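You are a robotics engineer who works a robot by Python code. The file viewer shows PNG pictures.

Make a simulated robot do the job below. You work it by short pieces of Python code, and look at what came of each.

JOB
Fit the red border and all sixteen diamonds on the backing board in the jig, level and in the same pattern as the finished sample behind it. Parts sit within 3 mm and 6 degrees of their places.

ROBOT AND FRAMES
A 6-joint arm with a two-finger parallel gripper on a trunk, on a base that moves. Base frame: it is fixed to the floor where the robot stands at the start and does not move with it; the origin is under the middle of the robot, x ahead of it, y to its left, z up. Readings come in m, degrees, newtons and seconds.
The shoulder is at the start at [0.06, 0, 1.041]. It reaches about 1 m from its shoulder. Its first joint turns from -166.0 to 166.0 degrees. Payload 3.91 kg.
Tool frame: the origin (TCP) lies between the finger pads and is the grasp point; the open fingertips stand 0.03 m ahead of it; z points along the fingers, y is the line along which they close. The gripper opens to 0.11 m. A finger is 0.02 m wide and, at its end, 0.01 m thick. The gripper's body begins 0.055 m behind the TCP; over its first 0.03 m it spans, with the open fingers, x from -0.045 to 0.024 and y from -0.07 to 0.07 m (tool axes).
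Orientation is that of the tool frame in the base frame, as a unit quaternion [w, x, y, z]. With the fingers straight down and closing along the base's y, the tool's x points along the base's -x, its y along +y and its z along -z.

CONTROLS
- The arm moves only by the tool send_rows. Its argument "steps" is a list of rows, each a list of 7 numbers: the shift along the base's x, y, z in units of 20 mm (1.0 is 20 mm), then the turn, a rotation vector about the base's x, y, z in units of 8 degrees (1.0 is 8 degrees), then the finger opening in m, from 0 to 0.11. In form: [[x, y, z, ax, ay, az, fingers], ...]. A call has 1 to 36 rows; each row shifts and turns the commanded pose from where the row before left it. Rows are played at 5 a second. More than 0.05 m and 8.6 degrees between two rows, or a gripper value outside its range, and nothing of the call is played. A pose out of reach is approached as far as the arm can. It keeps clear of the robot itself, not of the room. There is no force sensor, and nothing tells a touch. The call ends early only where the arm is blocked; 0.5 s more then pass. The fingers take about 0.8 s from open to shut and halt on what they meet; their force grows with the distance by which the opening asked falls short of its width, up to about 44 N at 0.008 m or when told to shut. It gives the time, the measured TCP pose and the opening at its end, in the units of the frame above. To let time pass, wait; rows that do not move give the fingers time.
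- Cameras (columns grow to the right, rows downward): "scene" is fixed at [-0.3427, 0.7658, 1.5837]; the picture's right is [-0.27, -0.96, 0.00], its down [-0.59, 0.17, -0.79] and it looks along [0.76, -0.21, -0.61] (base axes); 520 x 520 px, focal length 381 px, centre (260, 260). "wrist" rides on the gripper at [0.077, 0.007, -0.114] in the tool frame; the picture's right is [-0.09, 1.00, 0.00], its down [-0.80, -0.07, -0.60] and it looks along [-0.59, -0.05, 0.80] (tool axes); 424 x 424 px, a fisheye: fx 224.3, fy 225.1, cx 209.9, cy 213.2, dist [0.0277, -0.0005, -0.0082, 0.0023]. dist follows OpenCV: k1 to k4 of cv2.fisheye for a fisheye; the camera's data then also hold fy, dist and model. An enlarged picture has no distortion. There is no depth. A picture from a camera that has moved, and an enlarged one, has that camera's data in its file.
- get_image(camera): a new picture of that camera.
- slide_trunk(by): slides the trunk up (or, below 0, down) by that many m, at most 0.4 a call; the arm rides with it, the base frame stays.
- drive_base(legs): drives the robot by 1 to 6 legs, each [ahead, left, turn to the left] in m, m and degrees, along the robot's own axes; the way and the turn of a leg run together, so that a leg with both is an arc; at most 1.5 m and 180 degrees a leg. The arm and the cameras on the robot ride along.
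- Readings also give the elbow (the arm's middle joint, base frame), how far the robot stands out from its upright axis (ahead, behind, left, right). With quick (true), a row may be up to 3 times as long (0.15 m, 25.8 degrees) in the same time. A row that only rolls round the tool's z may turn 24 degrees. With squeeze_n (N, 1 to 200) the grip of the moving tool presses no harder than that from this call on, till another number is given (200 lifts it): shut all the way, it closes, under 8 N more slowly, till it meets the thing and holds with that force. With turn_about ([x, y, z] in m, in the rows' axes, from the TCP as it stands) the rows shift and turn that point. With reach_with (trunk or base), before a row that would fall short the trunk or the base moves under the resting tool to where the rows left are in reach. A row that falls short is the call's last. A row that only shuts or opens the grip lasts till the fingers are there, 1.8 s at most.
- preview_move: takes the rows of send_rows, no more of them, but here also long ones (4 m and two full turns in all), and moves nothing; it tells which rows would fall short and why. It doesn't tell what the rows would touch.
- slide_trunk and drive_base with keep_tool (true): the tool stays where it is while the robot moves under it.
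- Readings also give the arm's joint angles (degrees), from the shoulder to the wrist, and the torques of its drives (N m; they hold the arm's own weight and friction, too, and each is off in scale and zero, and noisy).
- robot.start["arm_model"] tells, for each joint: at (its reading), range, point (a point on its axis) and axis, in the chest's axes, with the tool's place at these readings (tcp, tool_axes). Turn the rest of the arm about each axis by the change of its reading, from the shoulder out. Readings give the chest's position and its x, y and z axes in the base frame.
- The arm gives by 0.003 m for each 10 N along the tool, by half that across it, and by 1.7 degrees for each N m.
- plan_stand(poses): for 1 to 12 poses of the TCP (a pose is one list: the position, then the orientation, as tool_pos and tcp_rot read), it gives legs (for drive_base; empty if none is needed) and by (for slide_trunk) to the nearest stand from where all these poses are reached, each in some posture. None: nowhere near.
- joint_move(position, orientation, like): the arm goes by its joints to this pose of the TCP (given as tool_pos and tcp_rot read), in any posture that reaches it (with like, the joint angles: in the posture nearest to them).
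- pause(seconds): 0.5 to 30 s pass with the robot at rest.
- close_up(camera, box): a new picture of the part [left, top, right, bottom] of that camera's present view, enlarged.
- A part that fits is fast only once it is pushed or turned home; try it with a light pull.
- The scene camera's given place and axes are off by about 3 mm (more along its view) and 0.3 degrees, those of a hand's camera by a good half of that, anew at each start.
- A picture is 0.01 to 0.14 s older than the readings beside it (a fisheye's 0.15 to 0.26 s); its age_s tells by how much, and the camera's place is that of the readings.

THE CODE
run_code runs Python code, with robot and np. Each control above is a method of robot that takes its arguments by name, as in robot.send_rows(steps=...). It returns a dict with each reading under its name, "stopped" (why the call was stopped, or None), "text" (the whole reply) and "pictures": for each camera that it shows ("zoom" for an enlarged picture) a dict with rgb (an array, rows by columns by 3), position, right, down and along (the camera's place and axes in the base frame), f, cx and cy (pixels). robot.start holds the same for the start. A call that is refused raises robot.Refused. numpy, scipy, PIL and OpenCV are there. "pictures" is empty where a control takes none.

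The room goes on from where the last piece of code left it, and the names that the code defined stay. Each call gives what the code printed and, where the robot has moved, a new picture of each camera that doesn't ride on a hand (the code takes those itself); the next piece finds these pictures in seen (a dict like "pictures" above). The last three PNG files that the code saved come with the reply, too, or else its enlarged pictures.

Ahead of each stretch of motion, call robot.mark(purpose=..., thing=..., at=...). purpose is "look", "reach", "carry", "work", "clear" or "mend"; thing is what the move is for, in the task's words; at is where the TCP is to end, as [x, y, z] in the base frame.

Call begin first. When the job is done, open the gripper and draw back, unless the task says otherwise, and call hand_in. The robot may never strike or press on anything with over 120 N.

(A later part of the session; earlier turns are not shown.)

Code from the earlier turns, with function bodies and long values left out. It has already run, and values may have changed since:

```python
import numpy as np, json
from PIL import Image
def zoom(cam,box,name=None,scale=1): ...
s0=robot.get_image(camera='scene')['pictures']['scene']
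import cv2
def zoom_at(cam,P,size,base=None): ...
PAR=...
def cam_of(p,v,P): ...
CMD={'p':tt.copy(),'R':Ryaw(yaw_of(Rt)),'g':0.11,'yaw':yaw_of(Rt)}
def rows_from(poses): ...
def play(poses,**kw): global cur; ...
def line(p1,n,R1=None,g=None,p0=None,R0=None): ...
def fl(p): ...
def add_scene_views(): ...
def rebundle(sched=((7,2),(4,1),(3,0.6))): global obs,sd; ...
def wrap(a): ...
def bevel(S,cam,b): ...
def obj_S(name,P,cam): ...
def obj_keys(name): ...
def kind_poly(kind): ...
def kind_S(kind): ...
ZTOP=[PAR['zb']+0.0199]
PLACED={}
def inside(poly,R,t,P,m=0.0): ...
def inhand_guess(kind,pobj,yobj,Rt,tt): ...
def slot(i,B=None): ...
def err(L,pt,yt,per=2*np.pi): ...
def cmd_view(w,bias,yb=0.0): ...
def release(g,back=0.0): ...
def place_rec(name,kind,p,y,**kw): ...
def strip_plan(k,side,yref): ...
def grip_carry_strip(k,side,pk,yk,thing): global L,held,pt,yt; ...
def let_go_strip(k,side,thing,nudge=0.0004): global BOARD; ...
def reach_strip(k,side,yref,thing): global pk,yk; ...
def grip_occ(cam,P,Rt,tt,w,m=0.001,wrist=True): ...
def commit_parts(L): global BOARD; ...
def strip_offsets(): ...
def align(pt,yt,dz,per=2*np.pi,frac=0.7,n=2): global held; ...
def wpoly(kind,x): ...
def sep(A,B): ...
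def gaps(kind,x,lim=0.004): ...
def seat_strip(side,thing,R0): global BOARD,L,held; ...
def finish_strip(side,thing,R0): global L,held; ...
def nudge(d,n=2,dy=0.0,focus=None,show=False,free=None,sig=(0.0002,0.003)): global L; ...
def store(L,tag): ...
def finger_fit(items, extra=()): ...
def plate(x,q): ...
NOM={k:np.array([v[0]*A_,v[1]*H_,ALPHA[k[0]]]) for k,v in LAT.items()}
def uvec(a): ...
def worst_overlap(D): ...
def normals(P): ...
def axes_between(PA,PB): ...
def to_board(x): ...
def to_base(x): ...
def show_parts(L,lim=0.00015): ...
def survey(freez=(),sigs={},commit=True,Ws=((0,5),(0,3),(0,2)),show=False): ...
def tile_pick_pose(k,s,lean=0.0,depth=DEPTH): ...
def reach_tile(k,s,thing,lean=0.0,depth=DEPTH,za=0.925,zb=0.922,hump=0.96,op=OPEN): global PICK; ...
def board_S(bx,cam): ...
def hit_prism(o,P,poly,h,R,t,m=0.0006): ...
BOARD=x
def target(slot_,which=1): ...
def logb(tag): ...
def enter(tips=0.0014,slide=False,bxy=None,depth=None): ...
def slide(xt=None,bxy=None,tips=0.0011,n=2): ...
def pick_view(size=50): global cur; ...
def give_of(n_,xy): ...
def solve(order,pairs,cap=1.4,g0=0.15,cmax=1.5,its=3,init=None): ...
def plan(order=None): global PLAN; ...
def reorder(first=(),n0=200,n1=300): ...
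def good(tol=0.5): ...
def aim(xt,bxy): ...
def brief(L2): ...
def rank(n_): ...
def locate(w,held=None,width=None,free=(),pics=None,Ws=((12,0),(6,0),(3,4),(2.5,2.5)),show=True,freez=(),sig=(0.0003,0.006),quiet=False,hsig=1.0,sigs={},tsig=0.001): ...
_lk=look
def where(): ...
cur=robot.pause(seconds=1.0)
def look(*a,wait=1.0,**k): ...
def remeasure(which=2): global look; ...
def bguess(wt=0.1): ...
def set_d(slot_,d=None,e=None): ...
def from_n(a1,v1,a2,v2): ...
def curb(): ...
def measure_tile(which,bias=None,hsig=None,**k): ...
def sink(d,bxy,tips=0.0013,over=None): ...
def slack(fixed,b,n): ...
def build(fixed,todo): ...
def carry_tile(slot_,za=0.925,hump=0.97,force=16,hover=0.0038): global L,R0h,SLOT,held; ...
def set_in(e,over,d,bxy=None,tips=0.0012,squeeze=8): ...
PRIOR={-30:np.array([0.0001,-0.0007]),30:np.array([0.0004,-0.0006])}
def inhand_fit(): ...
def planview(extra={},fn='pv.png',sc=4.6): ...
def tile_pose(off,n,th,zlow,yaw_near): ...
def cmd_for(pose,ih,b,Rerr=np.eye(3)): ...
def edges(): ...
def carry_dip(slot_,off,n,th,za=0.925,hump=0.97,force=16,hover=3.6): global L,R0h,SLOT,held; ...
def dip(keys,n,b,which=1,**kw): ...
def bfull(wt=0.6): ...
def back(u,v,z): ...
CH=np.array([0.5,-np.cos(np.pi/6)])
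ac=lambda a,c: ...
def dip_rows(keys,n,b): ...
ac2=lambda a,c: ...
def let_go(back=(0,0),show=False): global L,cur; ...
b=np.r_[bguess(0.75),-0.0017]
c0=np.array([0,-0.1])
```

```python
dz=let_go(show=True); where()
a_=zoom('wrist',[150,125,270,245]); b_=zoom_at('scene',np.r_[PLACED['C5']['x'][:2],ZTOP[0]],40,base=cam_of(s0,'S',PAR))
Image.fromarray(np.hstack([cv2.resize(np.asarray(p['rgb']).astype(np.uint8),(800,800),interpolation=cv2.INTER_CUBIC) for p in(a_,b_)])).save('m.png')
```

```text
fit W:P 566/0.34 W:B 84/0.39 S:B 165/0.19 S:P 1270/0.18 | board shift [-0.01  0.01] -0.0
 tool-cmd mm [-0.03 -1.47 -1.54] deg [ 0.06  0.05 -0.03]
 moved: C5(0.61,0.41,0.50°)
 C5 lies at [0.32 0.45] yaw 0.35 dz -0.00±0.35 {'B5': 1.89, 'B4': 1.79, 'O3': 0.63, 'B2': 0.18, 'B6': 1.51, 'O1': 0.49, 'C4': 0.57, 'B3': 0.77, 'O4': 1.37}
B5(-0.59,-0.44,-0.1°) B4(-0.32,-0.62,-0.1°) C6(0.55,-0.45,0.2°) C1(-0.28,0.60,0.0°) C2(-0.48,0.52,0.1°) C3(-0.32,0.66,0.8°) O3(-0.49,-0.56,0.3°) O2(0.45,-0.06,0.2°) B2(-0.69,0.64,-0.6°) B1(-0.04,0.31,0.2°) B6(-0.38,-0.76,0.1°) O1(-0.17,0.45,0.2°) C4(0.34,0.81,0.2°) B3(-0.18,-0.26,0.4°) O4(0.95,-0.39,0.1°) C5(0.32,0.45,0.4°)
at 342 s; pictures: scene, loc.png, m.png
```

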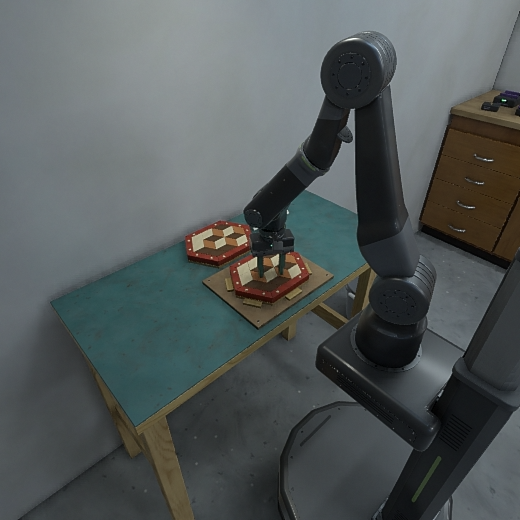

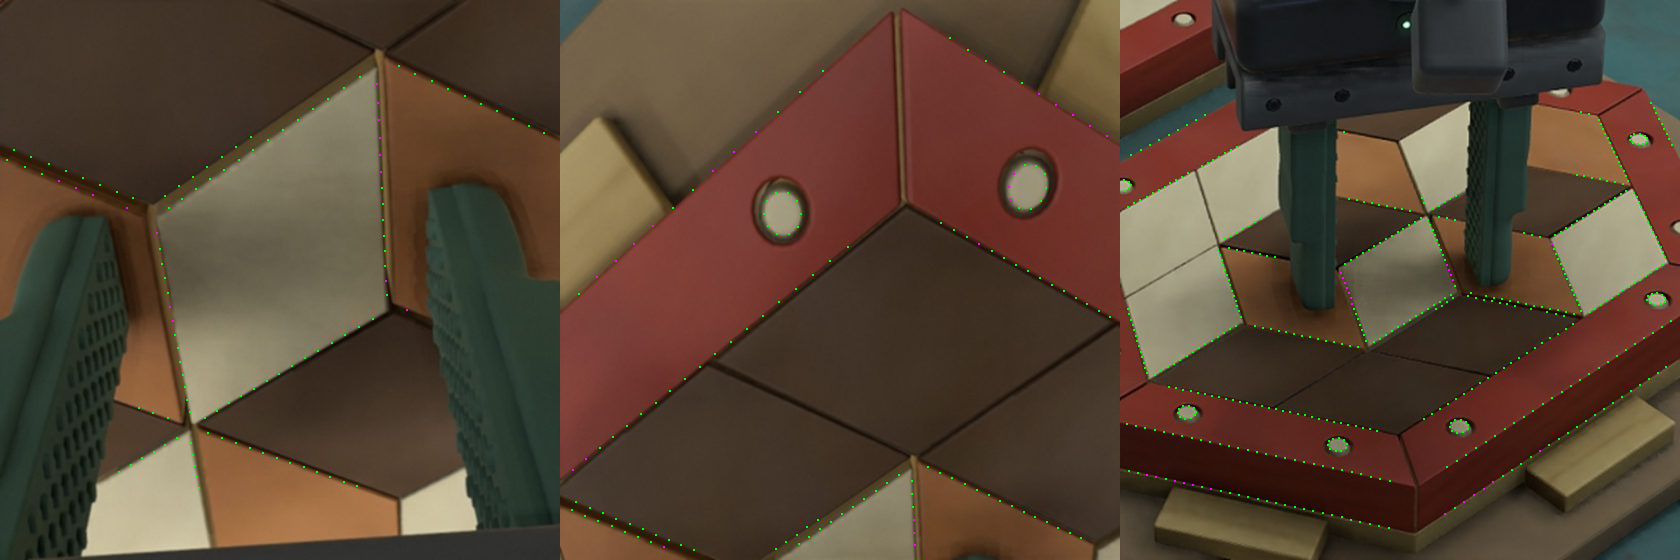

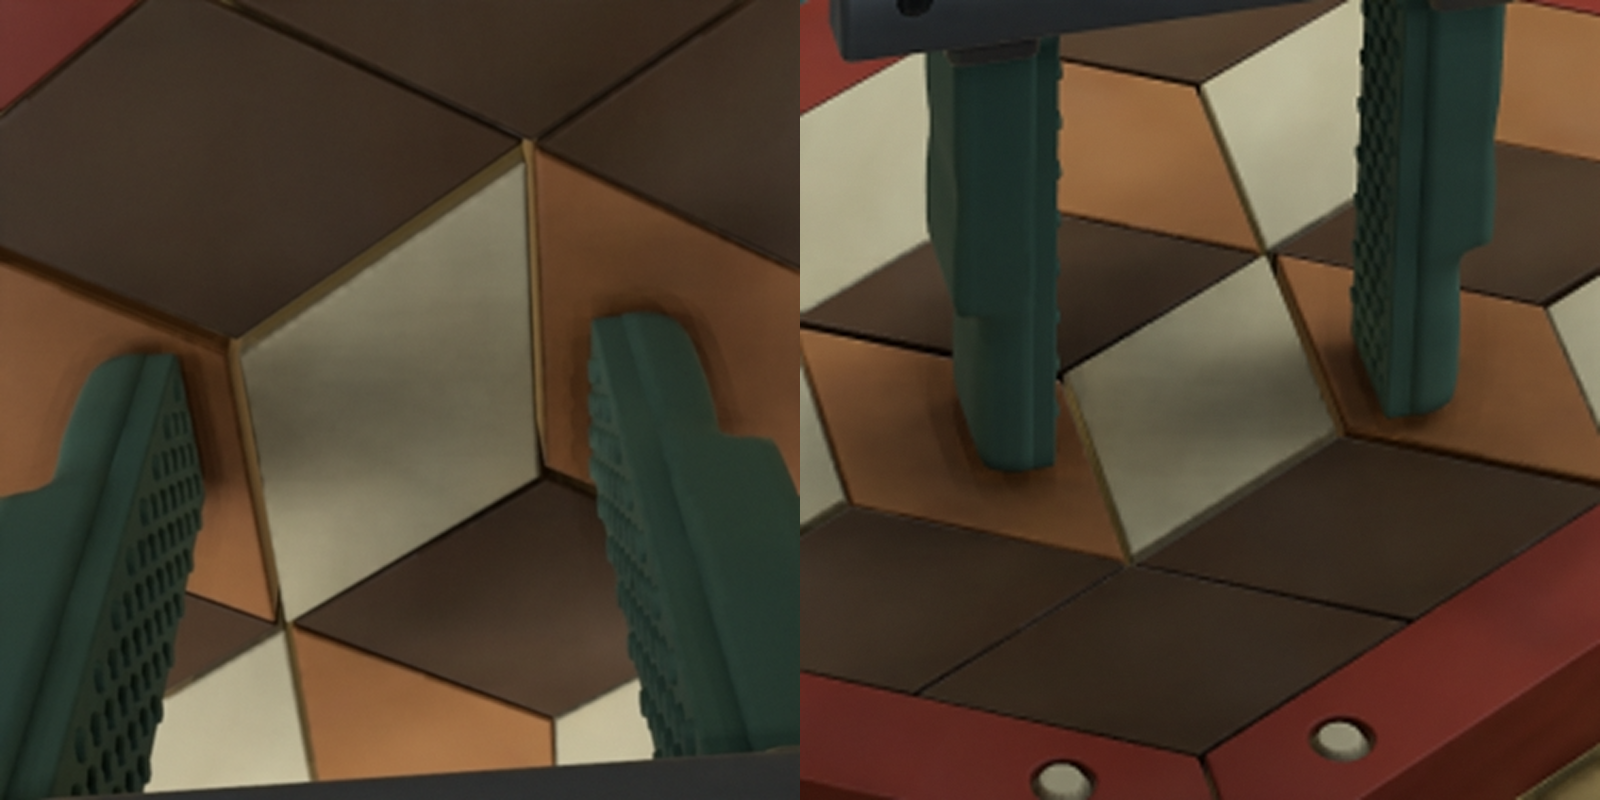

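```python
p0=CMD['p'].copy(); p1=p0+[0,0,0.13]
tr=line(p1,6); pv=robot.preview_move(steps=rows_from(tr))['text']; assert 'every row' in pv,pv
robot.mark(purpose='clear',thing='cream diamond',at=fl(p1)); play(tr)
print(cur['tool_pos'],cur['grip_width'])
za=zoom('scene',[178,200,318,340]); zw=zoom('wrist',[70,70,350,350])
Image.fromarray(np.hstack([cv2.resize(np.asarray(p['rgb']).astype(np.uint8),(900,900),interpolation=cv2.INTER_CUBIC) for p in(za,zw)])).save('m.png')
```

```text
[0.4339, 0.5153, 1.0529] 0.0457
at 344 s; pictures: scene, m.png
```

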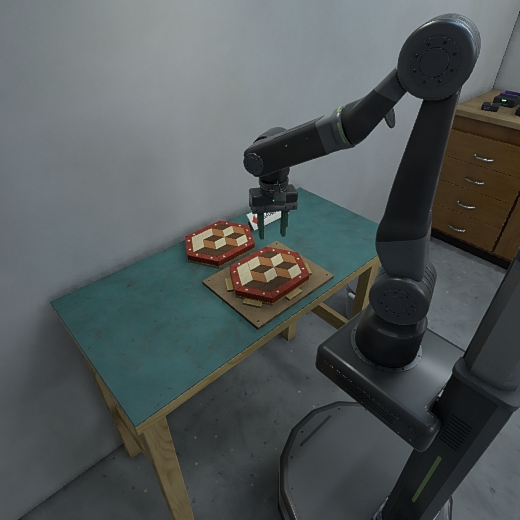

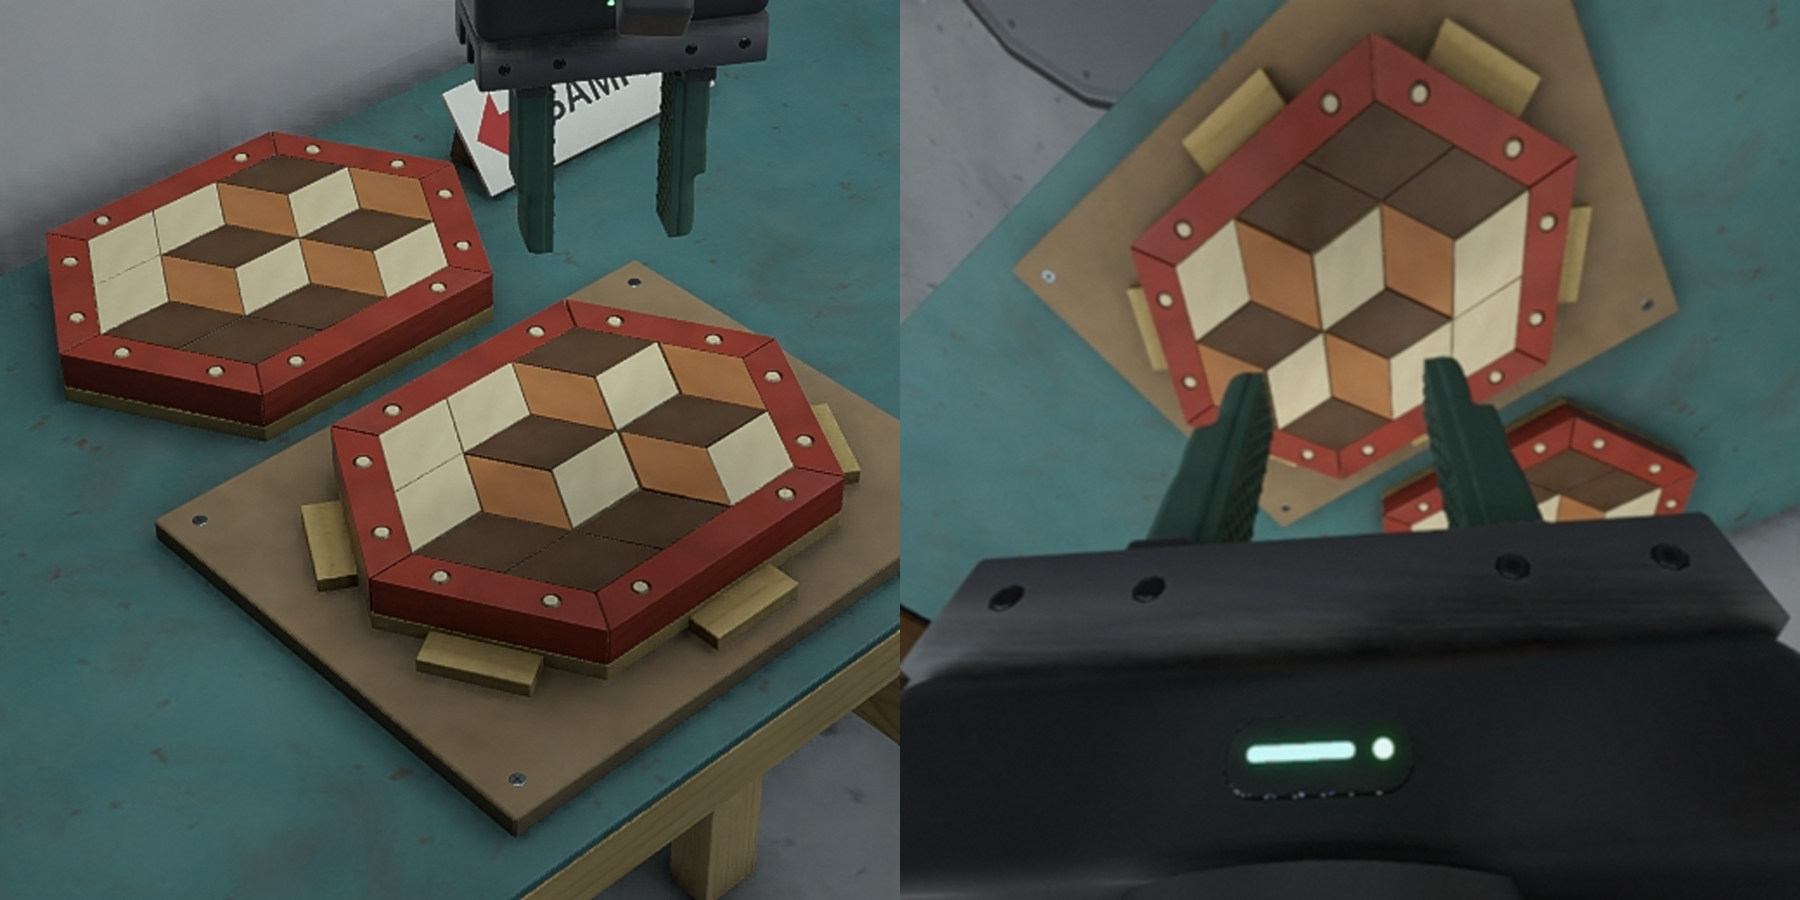

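```python
boxes=[[150,75,230,155],[210,75,290,155],[135,130,215,210],[205,130,285,210],[165,155,245,235]]
Lf=_lk(None,np.r_[BOARD[:2],ZTOP[0]],bias=np.array([0.0002,-0.001,-0.001]),boxes=boxes,free=list(PLACED),freez=list(PLACED),wait=0,show=True,tsig=0.001,Ws=((7,0),(4,0),(3,3),(2.5,2.5)))
print(' '.join(f"{k}:{Lf['pd'][k][3]*1000:.1f}±{Lf['psd'][k][3]*1000:.1f}" for k in PLACED))
where(); strip_offsets()
ims=[zoom('scene',b_) for b_ in([226,244,286,304],[256,240,316,300])]
Image.fromarray(np.hstack([cv2.resize(np.asarray(p['rgb']).astype(np.uint8),(900,900),interpolation=cv2.INTER_CUBIC) for p in ims])).save('m.png')
s1=robot.get_image(camera='scene')['pictures']['scene']
Image.fromarray(np.hstack([cv2.resize(np.asarray(p['rgb']).astype(np.uint8)[170:440,40:400],(900,675),interpolation=cv2.INTER_CUBIC) for p in(s0,s1)])).save('z.png')
```

```text
fit W:B 126/0.22 W:P 950/0.28 S:B 260/0.19 S:P 1853/0.13 | board shift [0.1  0.03] -0.02
 tool-cmd mm [-0.61 -2.26 -1.45] deg [ 0.02  0.02 -0.03]
l_a:-0.1±0.2 s_a:0.4±0.4 l_b:-0.4±0.2 s_b:0.0±0.5 s_d:-0.1±0.2 s_c:-2.8±0.4 B5:-0.4±0.4 B4:-0.5±0.4 C6:-0.1±0.3 C1:-0.1±0.4 C2:-0.1±0.3 C3:-0.1±0.3 O3:-0.0±0.2 O2:-0.2±0.3 B2:0.0±3.0 B1:0.0±3.0 B6:0.2±0.3 O1:-0.0±0.3 C4:-0.1±0.3 B3:1.3±0.3 O4:-0.2±0.3 C5:-0.2±0.3
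B5(-0.59,-0.44,-0.1°) B4(-0.32,-0.62,-0.1°) C6(0.55,-0.45,0.2°) C1(-0.28,0.60,0.0°) C2(-0.48,0.52,0.1°) C3(-0.32,0.66,0.8°) O3(-0.49,-0.56,0.3°) O2(0.45,-0.06,0.2°) B2(-0.69,0.64,-0.6°) B1(-0.04,0.31,0.2°) B6(-0.38,-0.76,0.1°) O1(-0.17,0.45,0.2°) C4(0.34,0.81,0.2°) B3(-0.18,-0.26,0.4°) O4(0.95,-0.39,0.1°) C5(0.32,0.45,0.4°)
   l_a along, outward mm [-0.21  0.49] deg -0.13
   s_a along, outward mm [-0.14  0.27] deg -0.09
   l_b along, outward mm [-0.37  0.38] deg 0.07
   s_b along, outward mm [0.54 0.23] deg 0.07
   s_d along, outward mm [0.08 0.2 ] deg 0.01
   s_c along, outward mm [-0.37  0.4 ] deg 0.08
at 344 s; pictures: loc.png, m.png, z.png
```

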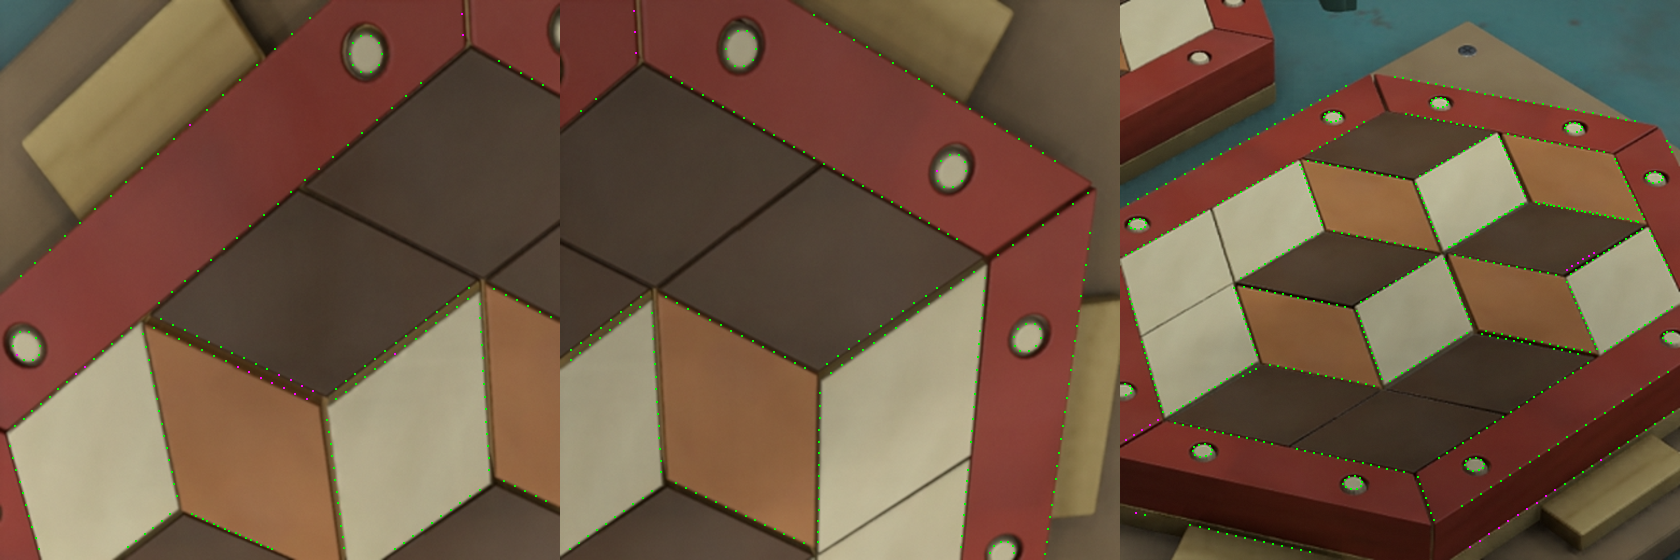

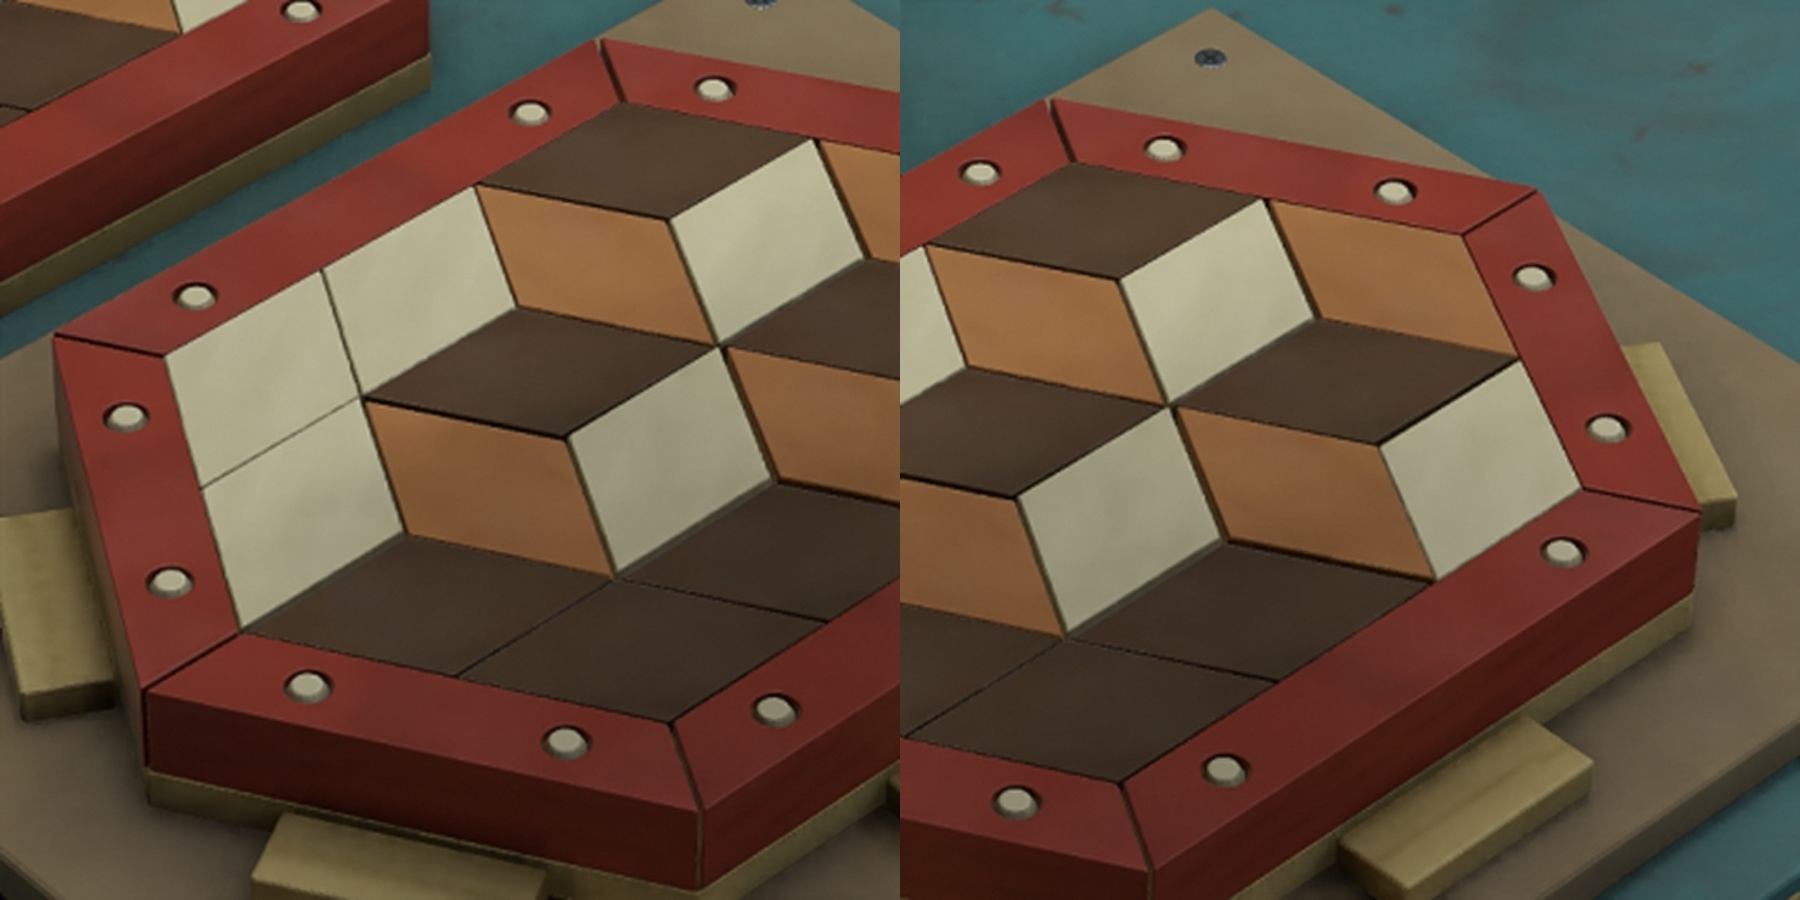

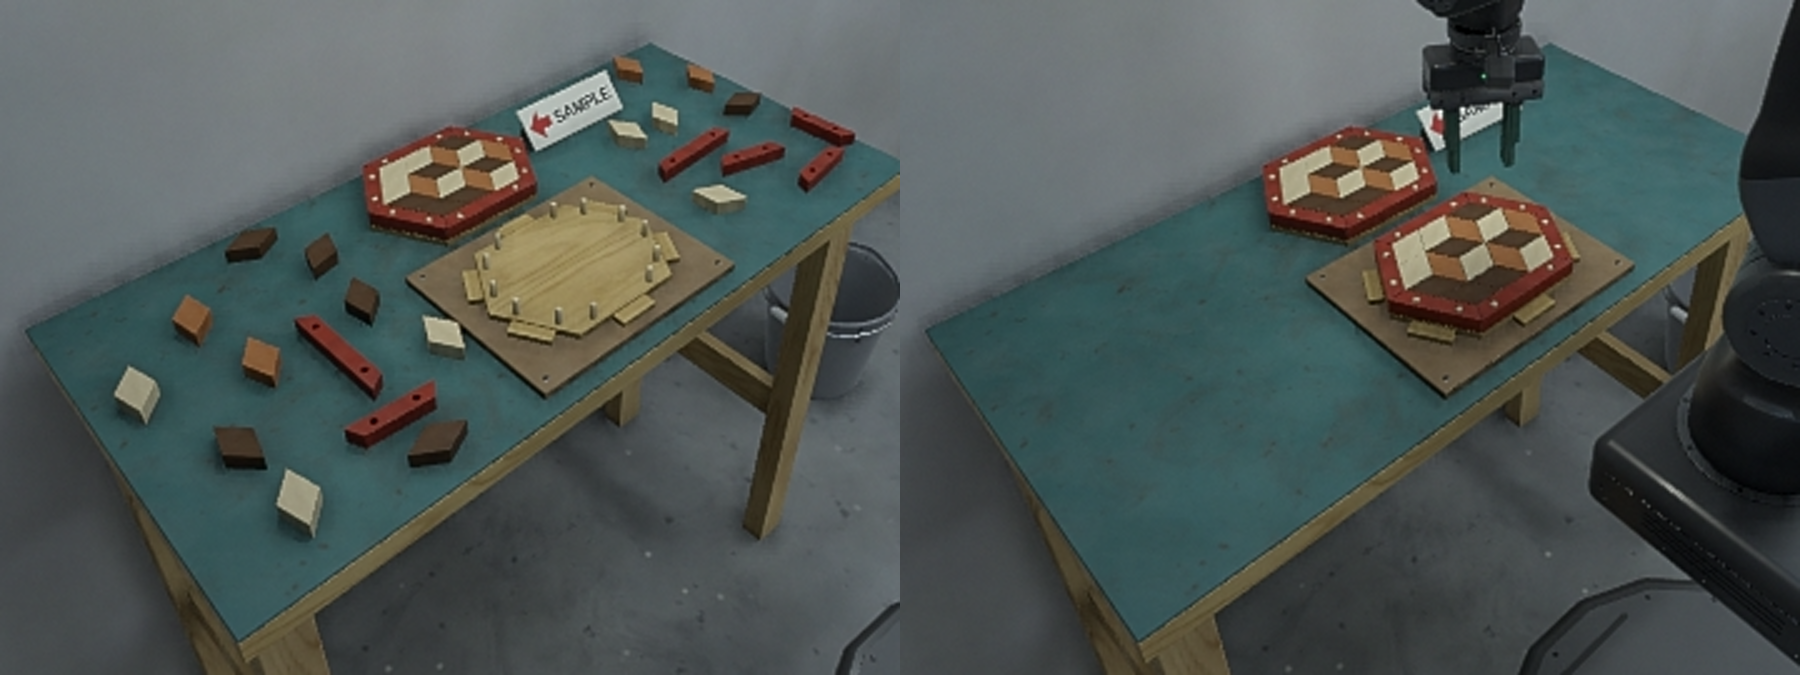

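```python
PLACED['B3']['x']=to_base(NOM['B3']+np.r_[0.0003,0.0002,0])
Lf=_lk(None,np.r_[BOARD[:2],ZTOP[0]],bias=np.array([-0.00061,-0.00226,-0.00145]),boxes=boxes,free=list(PLACED),freez=list(PLACED),sigs={'B3':(0.001,0.015)},wait=0,show=False,tsig=0.0005,Ws=((3,3),(2.5,2.5),(2.5,2.5)))
print(' '.join(f"{k}:{Lf['pd'][k][3]*1000:.1f}±{Lf['psd'][k][3]*1000:.1f}" for k in PLACED)); commit_parts(Lf); where(); strip_offsets()
q=cam_of(s0,'S',PAR)
ims=[zoom_at('scene',np.r_[PLACED['B3']['x'][:2],ZTOP[0]],28,base=q),zoom_at('scene',np.r_[PLACED['s_c']['x'][:2],ZTOP[0]-0.005],36,base=q),zoom('wrist',[150,140,220,210])]
Image.fromarray(np.hstack([cv2.resize(np.asarray(p['rgb']).astype(np.uint8),(640,640),interpolation=cv2.INTER_CUBIC) for p in ims])).save('m.png')
```

```text
fit W:B 126/0.24 W:P 881/0.27 S:B 260/0.19 S:P 1826/0.13 | board shift [0.09 0.  ] -0.03
 tool-cmd mm [-0.69 -2.34 -1.45] deg [ 0.05 -0.   -0.03]
l_a:-0.1±0.2 s_a:0.6±0.5 l_b:-0.4±0.2 s_b:-0.0±0.5 s_d:-0.1±0.2 s_c:-0.1±0.2 B5:0.0±3.0 B4:-1.0±1.1 C6:-0.1±0.3 C1:-0.1±0.4 C2:-0.1±0.3 C3:-0.1±0.3 O3:-0.0±0.2 O2:-0.2±0.3 B2:0.0±3.0 B1:0.0±3.0 B6:0.2±0.3 O1:-0.0±0.3 C4:-0.1±0.3 B3:0.0±3.0 O4:-0.2±0.3 C5:-0.2±0.3
B5(-0.59,-0.44,-0.1°) B4(-0.32,-0.66,-0.1°) C6(0.61,-0.43,0.3°) C1(-0.35,0.57,-0.0°) C2(-0.44,0.56,0.1°) C3(-0.29,0.66,0.7°) O3(-0.63,-0.64,0.3°) O2(0.54,-0.05,0.2°) B2(-0.69,0.64,-0.6°) B1(-0.04,0.31,0.2°) B6(-0.68,-0.64,0.0°) O1(-0.13,0.47,0.1°) C4(0.37,0.89,0.1°) B3(0.30,0.20,0.0°) O4(1.07,-0.32,0.2°) C5(0.46,0.60,0.4°)
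   l_a along, outward mm [-0.21  0.43] deg -0.11
   s_a along, outward mm [-0.14  0.22] deg -0.04
   l_b along, outward mm [-0.37  0.28] deg 0.07
   s_b along, outward mm [0.54 0.24] deg 0.05
   s_d along, outward mm [0.08 0.21] deg 0.0
   s_c along, outward mm [-0.37  0.39] deg -0.04
at 344 s; pictures: m.png
```

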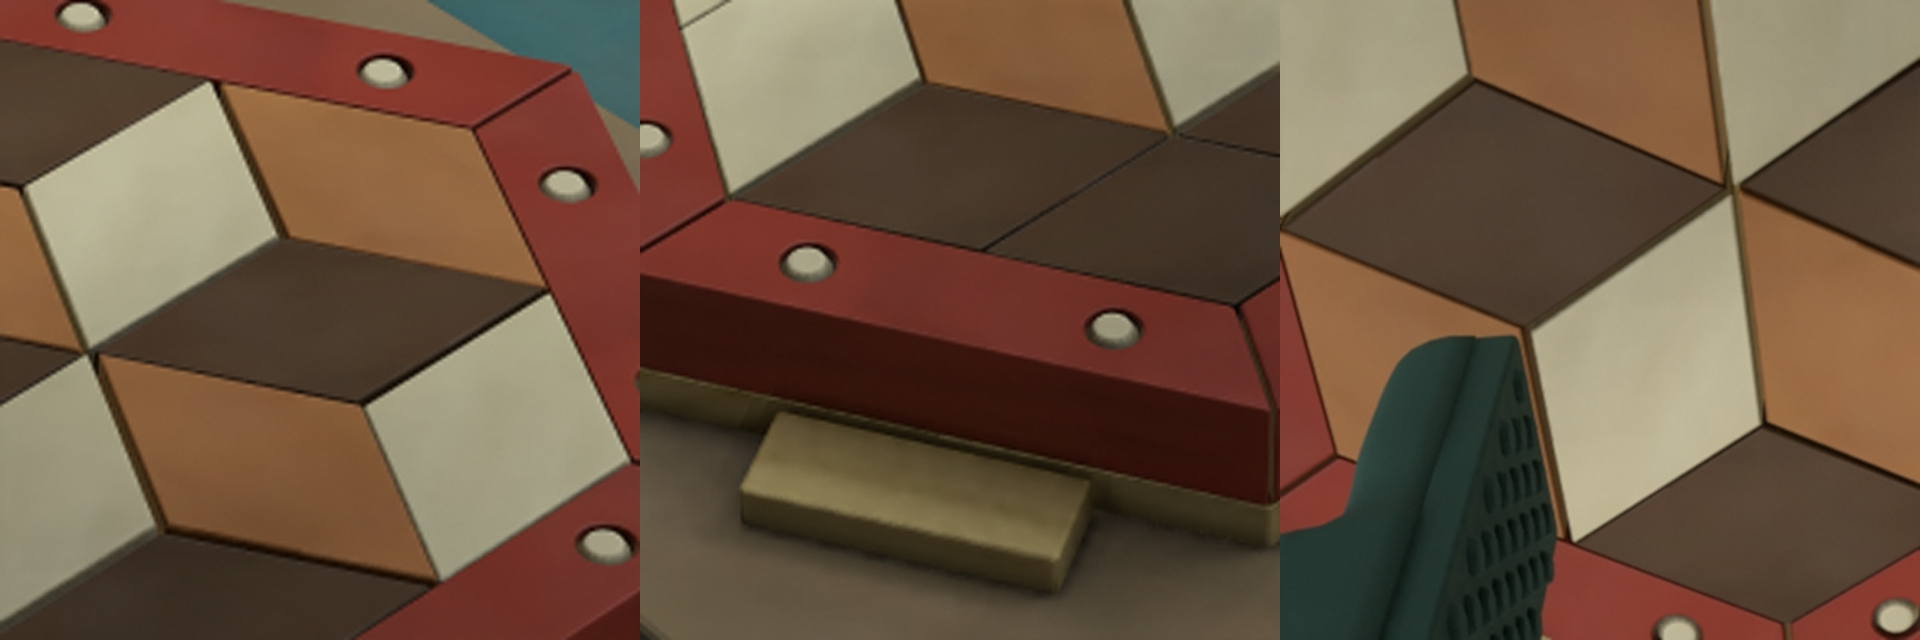

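Request:
hand_in()

```text
Handed in.
```

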